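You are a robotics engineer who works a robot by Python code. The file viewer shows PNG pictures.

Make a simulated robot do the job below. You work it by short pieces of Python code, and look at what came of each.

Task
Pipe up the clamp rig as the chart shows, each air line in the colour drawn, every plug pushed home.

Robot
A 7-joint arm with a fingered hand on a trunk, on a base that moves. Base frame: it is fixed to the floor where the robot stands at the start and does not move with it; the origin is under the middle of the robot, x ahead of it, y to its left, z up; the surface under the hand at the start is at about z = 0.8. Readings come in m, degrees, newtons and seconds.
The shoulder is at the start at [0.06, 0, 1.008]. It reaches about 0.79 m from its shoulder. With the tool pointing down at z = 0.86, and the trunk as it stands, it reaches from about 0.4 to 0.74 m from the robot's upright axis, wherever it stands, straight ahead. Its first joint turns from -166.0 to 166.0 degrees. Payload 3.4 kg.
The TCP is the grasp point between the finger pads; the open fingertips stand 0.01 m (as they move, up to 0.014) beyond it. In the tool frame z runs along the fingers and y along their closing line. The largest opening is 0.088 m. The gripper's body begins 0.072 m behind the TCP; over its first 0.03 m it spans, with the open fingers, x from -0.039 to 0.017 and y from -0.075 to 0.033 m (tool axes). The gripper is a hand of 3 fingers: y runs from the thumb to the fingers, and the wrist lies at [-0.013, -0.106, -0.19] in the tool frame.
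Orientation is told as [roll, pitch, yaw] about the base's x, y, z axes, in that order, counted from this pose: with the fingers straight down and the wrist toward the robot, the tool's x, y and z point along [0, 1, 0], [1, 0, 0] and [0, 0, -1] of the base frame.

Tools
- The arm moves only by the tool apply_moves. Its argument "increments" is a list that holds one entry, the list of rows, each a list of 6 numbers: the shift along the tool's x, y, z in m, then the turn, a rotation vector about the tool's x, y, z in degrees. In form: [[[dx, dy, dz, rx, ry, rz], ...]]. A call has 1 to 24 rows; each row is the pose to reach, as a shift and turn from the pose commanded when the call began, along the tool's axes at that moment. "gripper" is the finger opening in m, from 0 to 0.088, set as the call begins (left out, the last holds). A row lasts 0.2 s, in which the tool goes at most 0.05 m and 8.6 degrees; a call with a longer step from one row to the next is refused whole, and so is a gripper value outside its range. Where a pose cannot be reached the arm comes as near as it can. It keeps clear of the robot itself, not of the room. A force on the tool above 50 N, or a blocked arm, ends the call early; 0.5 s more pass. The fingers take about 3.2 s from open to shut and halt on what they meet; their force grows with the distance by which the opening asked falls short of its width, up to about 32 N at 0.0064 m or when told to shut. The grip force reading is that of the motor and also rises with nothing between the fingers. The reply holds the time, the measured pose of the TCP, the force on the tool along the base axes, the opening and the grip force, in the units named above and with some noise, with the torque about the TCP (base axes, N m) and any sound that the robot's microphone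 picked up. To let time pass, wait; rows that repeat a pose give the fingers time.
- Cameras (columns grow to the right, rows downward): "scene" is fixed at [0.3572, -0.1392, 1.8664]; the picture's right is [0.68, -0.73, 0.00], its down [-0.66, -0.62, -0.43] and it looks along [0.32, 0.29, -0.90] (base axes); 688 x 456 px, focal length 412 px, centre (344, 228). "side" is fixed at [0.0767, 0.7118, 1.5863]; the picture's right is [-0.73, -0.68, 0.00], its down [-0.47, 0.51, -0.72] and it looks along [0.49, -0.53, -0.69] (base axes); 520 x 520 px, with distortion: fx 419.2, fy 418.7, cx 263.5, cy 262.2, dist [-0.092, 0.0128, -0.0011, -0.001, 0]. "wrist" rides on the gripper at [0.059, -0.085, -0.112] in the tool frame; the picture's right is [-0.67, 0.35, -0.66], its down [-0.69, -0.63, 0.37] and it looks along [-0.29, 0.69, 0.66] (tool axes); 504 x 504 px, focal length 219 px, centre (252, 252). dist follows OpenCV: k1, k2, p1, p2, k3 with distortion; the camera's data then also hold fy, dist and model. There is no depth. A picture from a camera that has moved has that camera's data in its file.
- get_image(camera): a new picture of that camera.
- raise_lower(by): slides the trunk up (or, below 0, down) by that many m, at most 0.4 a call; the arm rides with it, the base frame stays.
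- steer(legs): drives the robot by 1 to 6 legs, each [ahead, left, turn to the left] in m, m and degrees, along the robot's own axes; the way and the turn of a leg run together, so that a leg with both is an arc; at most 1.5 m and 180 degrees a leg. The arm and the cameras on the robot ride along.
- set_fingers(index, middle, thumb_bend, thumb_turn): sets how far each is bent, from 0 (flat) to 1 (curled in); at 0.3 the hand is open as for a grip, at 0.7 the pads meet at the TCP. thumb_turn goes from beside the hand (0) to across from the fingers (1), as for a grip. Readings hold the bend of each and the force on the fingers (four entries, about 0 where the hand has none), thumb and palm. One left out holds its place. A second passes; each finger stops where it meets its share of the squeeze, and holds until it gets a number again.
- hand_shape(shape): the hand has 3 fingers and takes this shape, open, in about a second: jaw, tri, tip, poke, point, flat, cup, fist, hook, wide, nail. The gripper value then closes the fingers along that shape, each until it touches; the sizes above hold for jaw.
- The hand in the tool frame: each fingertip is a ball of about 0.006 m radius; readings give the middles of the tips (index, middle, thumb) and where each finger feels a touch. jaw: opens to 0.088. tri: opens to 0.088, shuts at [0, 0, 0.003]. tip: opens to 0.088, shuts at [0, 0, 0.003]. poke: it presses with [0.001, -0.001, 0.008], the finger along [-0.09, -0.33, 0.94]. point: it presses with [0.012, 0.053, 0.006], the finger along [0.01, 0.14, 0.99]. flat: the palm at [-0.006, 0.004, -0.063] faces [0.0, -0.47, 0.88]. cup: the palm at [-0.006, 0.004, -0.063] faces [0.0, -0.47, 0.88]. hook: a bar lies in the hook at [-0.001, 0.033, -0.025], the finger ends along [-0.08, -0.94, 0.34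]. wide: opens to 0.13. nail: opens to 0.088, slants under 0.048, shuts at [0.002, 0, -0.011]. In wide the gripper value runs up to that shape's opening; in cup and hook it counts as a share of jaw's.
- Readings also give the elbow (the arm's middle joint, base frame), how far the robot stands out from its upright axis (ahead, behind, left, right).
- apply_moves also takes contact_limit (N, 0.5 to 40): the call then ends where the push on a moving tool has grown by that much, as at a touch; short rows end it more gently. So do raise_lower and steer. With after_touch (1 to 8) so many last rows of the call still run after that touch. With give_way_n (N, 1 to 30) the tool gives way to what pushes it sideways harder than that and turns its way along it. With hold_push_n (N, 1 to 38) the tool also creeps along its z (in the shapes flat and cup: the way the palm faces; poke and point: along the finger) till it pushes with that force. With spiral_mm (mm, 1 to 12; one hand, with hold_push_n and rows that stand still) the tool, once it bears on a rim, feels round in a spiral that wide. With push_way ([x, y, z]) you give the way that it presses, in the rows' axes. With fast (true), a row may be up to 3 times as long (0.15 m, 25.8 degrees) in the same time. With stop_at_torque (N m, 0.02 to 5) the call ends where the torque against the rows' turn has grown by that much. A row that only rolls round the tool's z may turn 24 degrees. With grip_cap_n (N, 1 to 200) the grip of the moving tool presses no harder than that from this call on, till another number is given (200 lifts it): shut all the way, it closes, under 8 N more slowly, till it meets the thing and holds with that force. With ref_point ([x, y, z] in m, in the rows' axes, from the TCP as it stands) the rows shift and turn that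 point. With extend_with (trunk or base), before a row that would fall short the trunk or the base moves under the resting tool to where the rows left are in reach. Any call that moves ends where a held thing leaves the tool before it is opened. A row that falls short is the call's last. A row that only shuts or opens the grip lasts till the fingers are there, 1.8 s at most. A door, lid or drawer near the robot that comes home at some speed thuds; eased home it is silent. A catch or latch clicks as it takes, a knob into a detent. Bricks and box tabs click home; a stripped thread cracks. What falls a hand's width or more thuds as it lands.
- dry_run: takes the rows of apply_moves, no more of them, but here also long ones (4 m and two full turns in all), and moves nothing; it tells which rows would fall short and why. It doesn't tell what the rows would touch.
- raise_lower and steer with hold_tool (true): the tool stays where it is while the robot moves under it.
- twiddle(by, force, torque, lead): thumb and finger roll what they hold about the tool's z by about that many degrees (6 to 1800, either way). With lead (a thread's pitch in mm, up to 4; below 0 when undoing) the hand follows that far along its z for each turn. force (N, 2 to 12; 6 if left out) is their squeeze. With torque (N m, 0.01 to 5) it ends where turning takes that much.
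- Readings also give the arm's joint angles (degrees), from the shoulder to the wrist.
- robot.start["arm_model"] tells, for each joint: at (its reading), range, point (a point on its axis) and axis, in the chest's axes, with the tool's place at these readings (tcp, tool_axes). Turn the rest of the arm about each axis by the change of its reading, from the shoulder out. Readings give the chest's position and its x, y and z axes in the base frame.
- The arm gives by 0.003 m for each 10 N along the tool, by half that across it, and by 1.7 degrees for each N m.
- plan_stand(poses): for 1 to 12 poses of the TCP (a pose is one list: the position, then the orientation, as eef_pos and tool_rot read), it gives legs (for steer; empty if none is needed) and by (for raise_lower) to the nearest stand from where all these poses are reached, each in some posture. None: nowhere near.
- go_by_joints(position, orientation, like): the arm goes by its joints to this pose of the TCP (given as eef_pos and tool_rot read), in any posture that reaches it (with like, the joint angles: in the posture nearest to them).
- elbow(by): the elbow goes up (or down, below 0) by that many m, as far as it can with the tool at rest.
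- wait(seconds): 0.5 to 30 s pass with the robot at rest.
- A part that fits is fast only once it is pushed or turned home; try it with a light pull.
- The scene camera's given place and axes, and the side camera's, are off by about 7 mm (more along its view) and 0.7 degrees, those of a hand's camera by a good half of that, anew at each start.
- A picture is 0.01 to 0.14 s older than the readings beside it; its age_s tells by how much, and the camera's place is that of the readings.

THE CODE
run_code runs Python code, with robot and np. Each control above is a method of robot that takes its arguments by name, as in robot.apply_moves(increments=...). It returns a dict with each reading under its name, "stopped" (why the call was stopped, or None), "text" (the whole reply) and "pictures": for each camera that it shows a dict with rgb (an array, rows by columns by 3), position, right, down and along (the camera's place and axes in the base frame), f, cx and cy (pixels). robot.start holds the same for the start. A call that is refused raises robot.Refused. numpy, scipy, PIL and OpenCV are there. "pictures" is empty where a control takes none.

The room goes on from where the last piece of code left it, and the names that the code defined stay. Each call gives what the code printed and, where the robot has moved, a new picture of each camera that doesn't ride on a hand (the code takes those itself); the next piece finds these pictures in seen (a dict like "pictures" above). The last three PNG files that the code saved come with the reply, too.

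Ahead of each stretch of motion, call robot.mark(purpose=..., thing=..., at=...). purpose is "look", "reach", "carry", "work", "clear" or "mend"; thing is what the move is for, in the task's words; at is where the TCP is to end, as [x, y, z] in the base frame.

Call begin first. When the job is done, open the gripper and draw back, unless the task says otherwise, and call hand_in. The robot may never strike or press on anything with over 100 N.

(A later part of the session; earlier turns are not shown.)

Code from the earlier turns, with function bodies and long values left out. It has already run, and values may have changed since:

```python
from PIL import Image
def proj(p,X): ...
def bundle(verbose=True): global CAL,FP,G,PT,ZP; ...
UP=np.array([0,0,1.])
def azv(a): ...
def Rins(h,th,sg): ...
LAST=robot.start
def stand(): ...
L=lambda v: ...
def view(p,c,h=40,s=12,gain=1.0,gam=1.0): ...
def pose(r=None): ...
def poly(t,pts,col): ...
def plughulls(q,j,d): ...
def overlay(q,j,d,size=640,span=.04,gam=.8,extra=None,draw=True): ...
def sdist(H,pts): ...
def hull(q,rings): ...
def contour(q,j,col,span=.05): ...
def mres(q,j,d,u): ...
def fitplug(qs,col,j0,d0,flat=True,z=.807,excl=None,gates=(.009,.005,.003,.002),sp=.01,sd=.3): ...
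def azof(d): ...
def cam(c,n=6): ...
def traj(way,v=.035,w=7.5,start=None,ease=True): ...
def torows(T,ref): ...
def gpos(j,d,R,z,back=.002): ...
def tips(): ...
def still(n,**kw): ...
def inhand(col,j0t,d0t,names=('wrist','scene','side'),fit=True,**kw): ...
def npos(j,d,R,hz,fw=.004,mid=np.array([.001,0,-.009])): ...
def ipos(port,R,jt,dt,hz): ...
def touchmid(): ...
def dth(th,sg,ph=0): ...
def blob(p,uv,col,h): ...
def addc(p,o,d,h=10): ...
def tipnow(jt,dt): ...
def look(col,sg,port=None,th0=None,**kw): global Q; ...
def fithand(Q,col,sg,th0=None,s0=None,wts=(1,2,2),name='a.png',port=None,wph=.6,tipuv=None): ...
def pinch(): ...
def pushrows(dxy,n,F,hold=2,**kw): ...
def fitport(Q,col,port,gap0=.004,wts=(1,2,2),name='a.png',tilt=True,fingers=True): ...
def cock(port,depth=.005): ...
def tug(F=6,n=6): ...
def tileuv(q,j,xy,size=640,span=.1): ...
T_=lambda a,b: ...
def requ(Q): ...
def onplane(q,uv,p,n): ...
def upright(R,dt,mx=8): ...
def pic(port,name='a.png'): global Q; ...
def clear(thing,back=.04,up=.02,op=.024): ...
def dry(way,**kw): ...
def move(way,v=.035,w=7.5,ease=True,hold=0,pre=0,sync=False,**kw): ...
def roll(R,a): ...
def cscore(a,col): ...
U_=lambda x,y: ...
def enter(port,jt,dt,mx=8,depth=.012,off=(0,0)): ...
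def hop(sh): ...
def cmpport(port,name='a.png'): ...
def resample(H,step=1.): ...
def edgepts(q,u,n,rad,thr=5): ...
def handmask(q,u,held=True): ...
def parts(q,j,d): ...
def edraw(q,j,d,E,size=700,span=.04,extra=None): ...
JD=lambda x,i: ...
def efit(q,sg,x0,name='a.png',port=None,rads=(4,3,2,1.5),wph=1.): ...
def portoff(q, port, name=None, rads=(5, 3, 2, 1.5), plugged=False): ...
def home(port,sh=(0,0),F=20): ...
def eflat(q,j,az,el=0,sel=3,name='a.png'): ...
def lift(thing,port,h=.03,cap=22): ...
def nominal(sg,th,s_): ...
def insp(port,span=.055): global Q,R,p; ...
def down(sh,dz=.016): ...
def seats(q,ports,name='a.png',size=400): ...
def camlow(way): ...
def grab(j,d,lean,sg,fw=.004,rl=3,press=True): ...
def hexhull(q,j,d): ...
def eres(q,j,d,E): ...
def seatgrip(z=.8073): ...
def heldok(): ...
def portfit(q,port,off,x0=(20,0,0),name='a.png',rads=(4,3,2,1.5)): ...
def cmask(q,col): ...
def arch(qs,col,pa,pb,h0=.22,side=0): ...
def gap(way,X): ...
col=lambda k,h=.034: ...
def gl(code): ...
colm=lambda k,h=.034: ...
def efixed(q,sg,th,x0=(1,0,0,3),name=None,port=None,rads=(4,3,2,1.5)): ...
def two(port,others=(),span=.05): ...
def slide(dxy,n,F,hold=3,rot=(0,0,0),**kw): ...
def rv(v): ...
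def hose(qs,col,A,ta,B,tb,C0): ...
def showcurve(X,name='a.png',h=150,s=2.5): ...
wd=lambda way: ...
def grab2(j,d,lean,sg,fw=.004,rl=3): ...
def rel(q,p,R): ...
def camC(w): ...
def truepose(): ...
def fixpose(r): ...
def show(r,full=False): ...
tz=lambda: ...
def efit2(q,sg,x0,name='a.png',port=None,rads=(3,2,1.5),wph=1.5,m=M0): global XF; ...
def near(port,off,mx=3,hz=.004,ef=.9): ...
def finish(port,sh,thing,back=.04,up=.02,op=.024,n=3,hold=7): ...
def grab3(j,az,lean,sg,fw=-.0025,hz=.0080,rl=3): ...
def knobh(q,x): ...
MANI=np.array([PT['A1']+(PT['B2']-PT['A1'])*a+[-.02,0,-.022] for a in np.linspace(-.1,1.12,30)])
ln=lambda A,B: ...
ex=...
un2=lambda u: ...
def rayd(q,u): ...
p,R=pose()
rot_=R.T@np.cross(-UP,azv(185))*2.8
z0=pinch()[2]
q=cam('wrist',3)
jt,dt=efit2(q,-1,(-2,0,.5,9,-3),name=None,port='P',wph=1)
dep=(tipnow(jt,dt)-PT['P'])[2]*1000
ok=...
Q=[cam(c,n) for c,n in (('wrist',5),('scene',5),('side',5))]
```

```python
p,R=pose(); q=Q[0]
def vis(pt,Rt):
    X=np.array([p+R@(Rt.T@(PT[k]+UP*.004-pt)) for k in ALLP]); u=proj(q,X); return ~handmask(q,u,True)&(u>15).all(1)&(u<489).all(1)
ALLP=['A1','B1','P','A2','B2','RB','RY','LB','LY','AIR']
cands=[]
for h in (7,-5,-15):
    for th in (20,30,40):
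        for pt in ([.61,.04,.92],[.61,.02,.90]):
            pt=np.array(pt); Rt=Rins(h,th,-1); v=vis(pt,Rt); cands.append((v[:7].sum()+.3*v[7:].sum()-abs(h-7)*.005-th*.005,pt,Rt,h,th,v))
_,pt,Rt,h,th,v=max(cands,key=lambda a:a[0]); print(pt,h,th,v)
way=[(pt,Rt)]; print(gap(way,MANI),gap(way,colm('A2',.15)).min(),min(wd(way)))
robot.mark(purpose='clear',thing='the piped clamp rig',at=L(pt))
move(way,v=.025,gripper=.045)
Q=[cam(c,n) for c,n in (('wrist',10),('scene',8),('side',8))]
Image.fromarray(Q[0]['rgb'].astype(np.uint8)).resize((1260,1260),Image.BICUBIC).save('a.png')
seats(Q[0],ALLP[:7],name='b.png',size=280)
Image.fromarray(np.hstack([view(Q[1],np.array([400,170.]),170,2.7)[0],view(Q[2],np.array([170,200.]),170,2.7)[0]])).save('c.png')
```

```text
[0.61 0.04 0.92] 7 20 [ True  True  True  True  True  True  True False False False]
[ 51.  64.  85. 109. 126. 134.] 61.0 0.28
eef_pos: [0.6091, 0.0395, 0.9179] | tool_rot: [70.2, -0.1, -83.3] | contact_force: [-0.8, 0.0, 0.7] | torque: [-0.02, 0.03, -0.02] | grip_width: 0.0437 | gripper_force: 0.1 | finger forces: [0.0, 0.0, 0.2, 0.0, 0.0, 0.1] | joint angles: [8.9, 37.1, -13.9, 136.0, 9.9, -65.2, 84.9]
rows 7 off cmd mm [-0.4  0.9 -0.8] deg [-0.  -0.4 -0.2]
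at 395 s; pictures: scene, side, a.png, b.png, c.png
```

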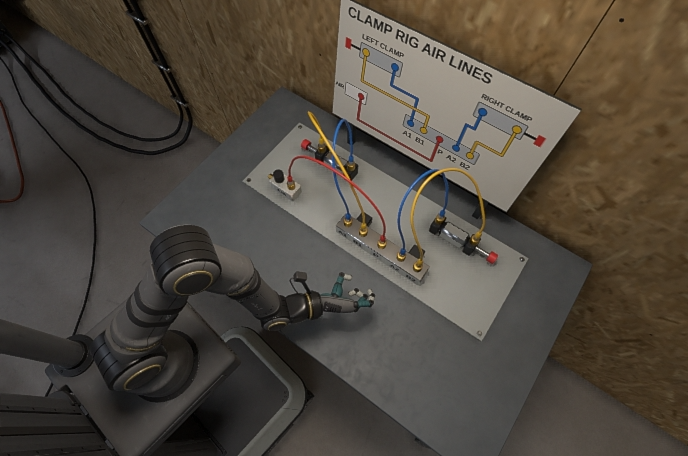

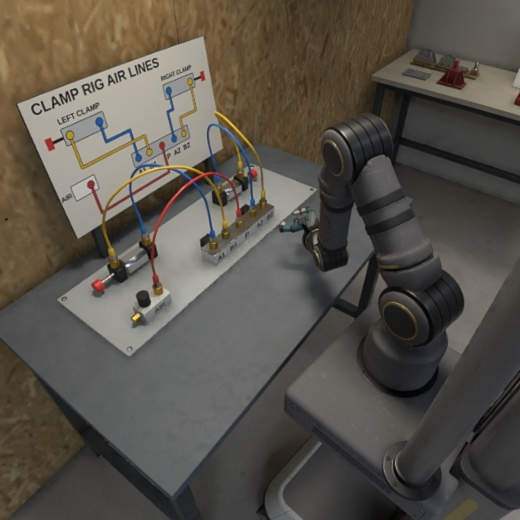

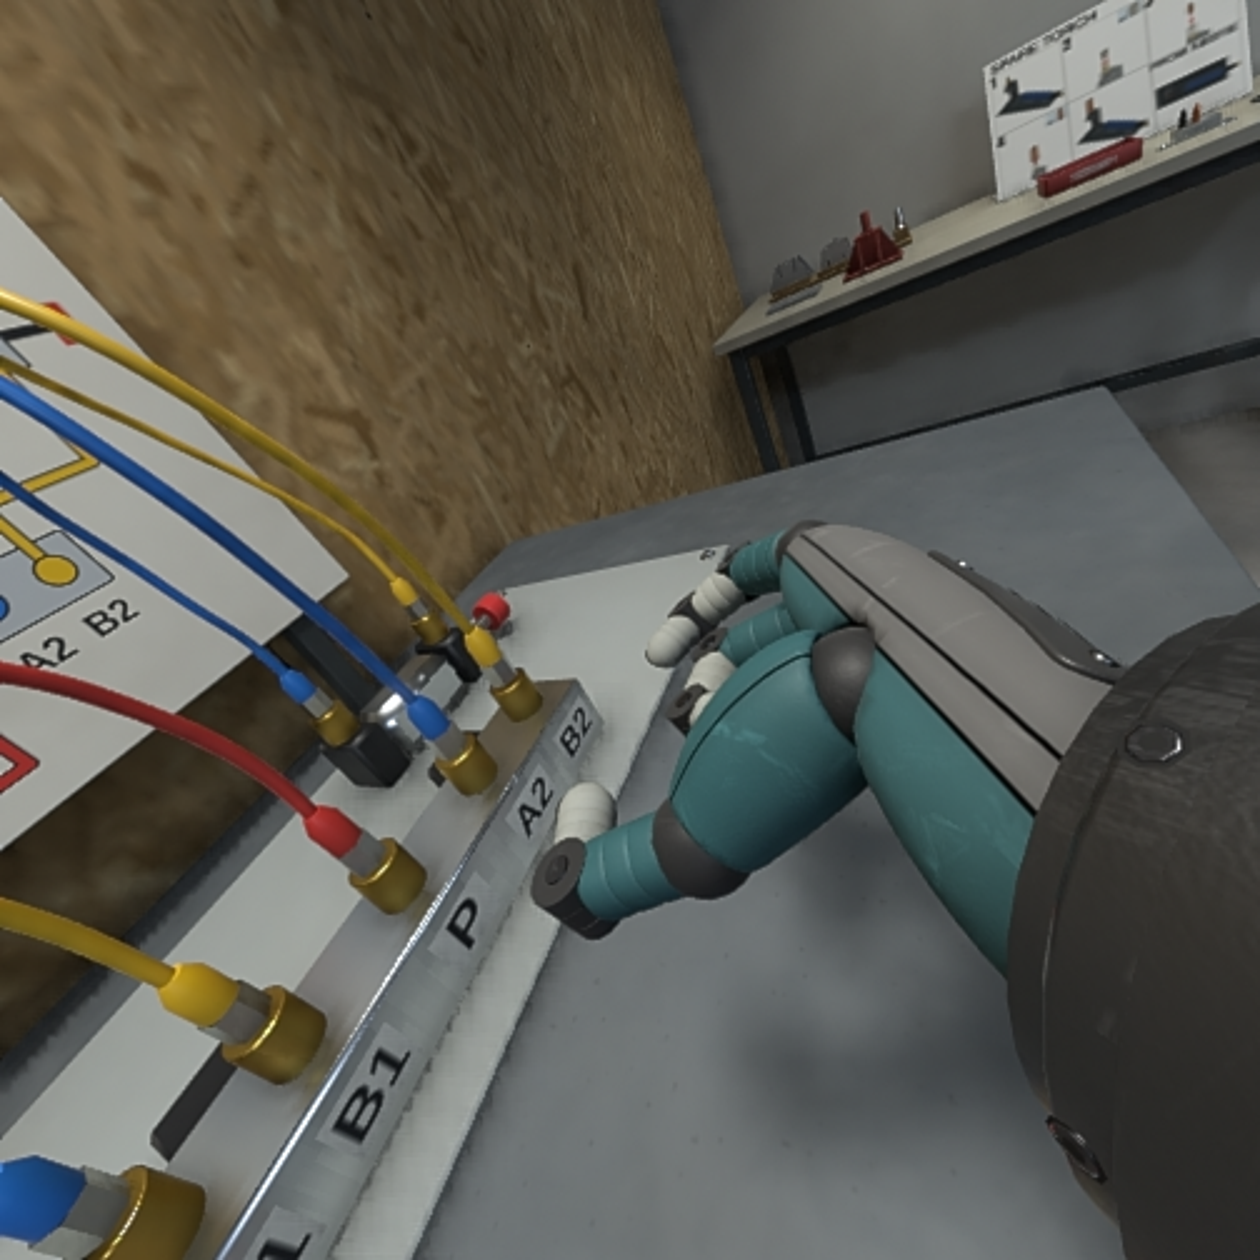

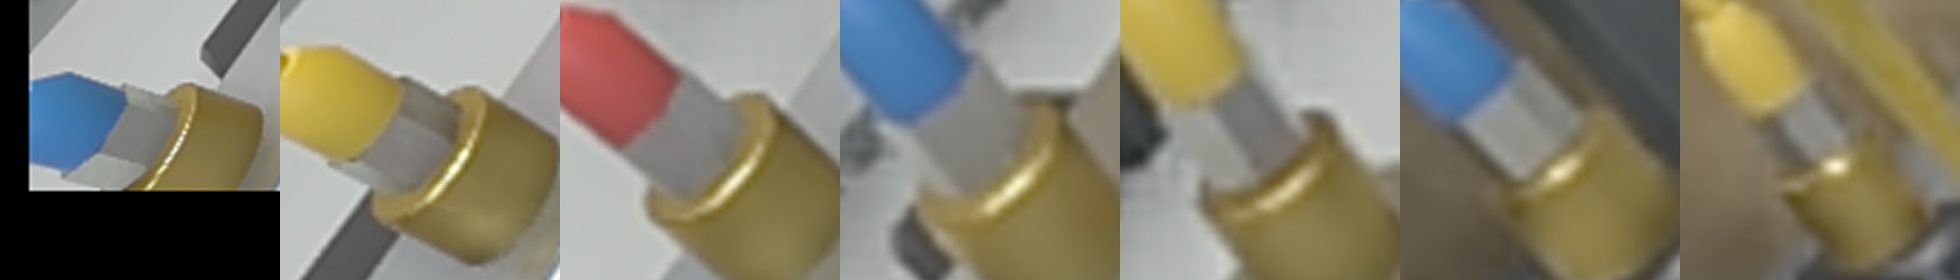

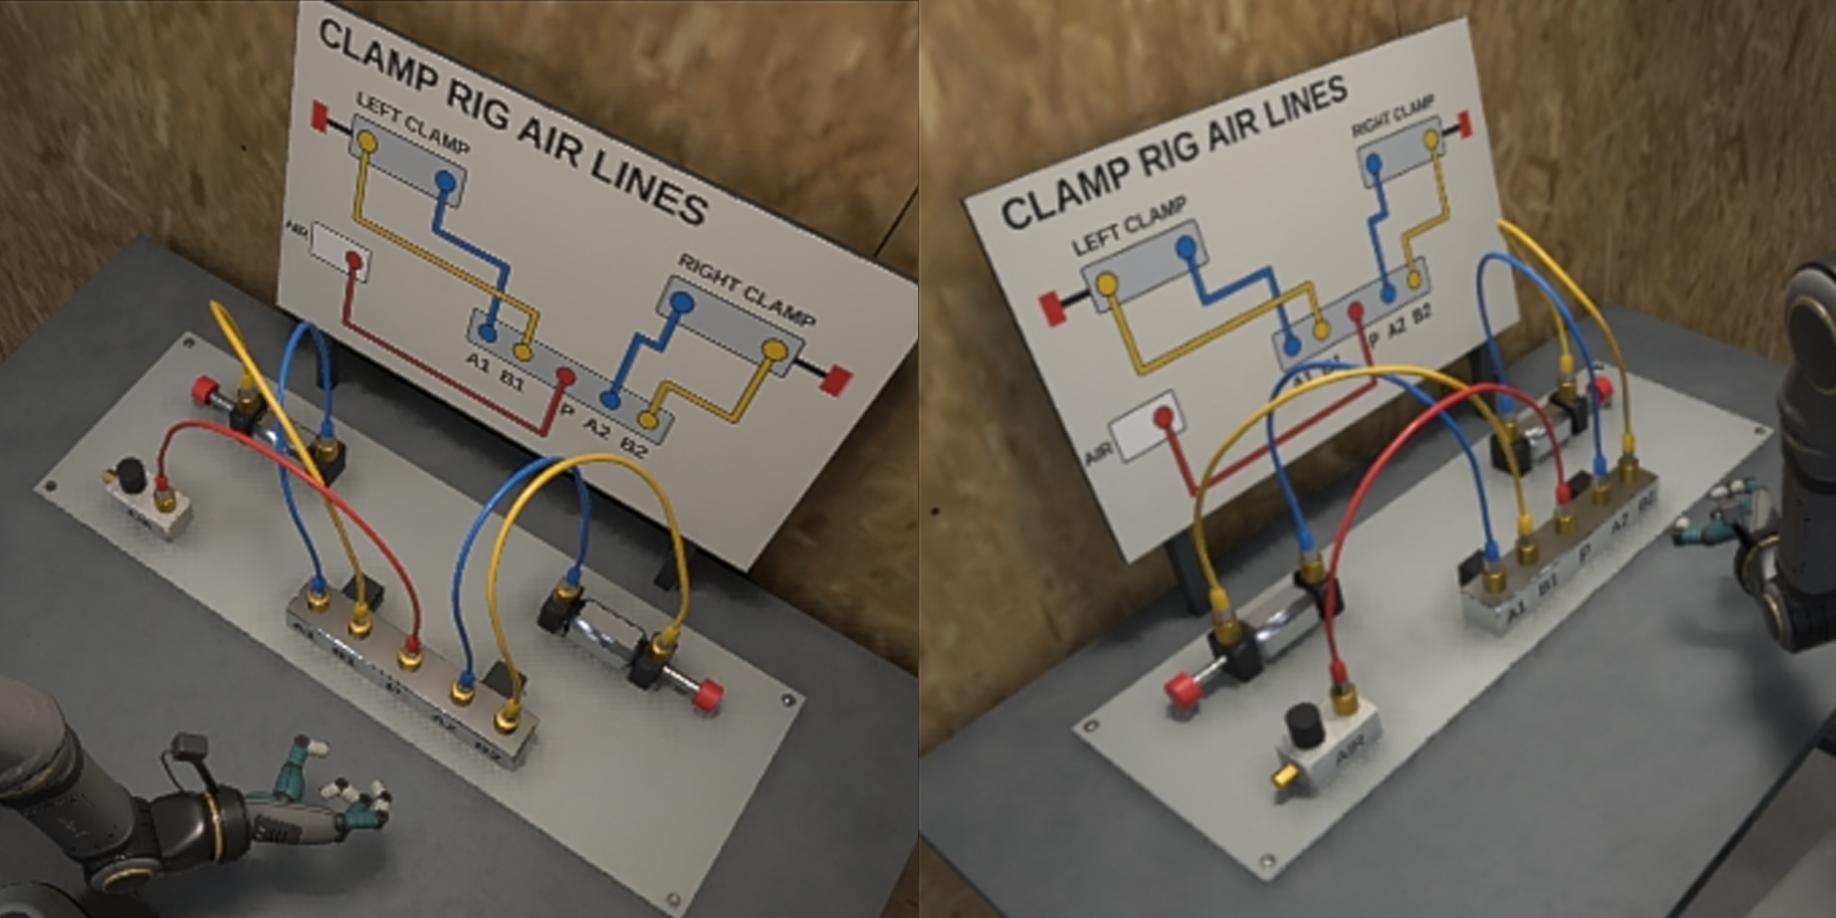

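Request:
hand_in()

```text
Handed in.
```

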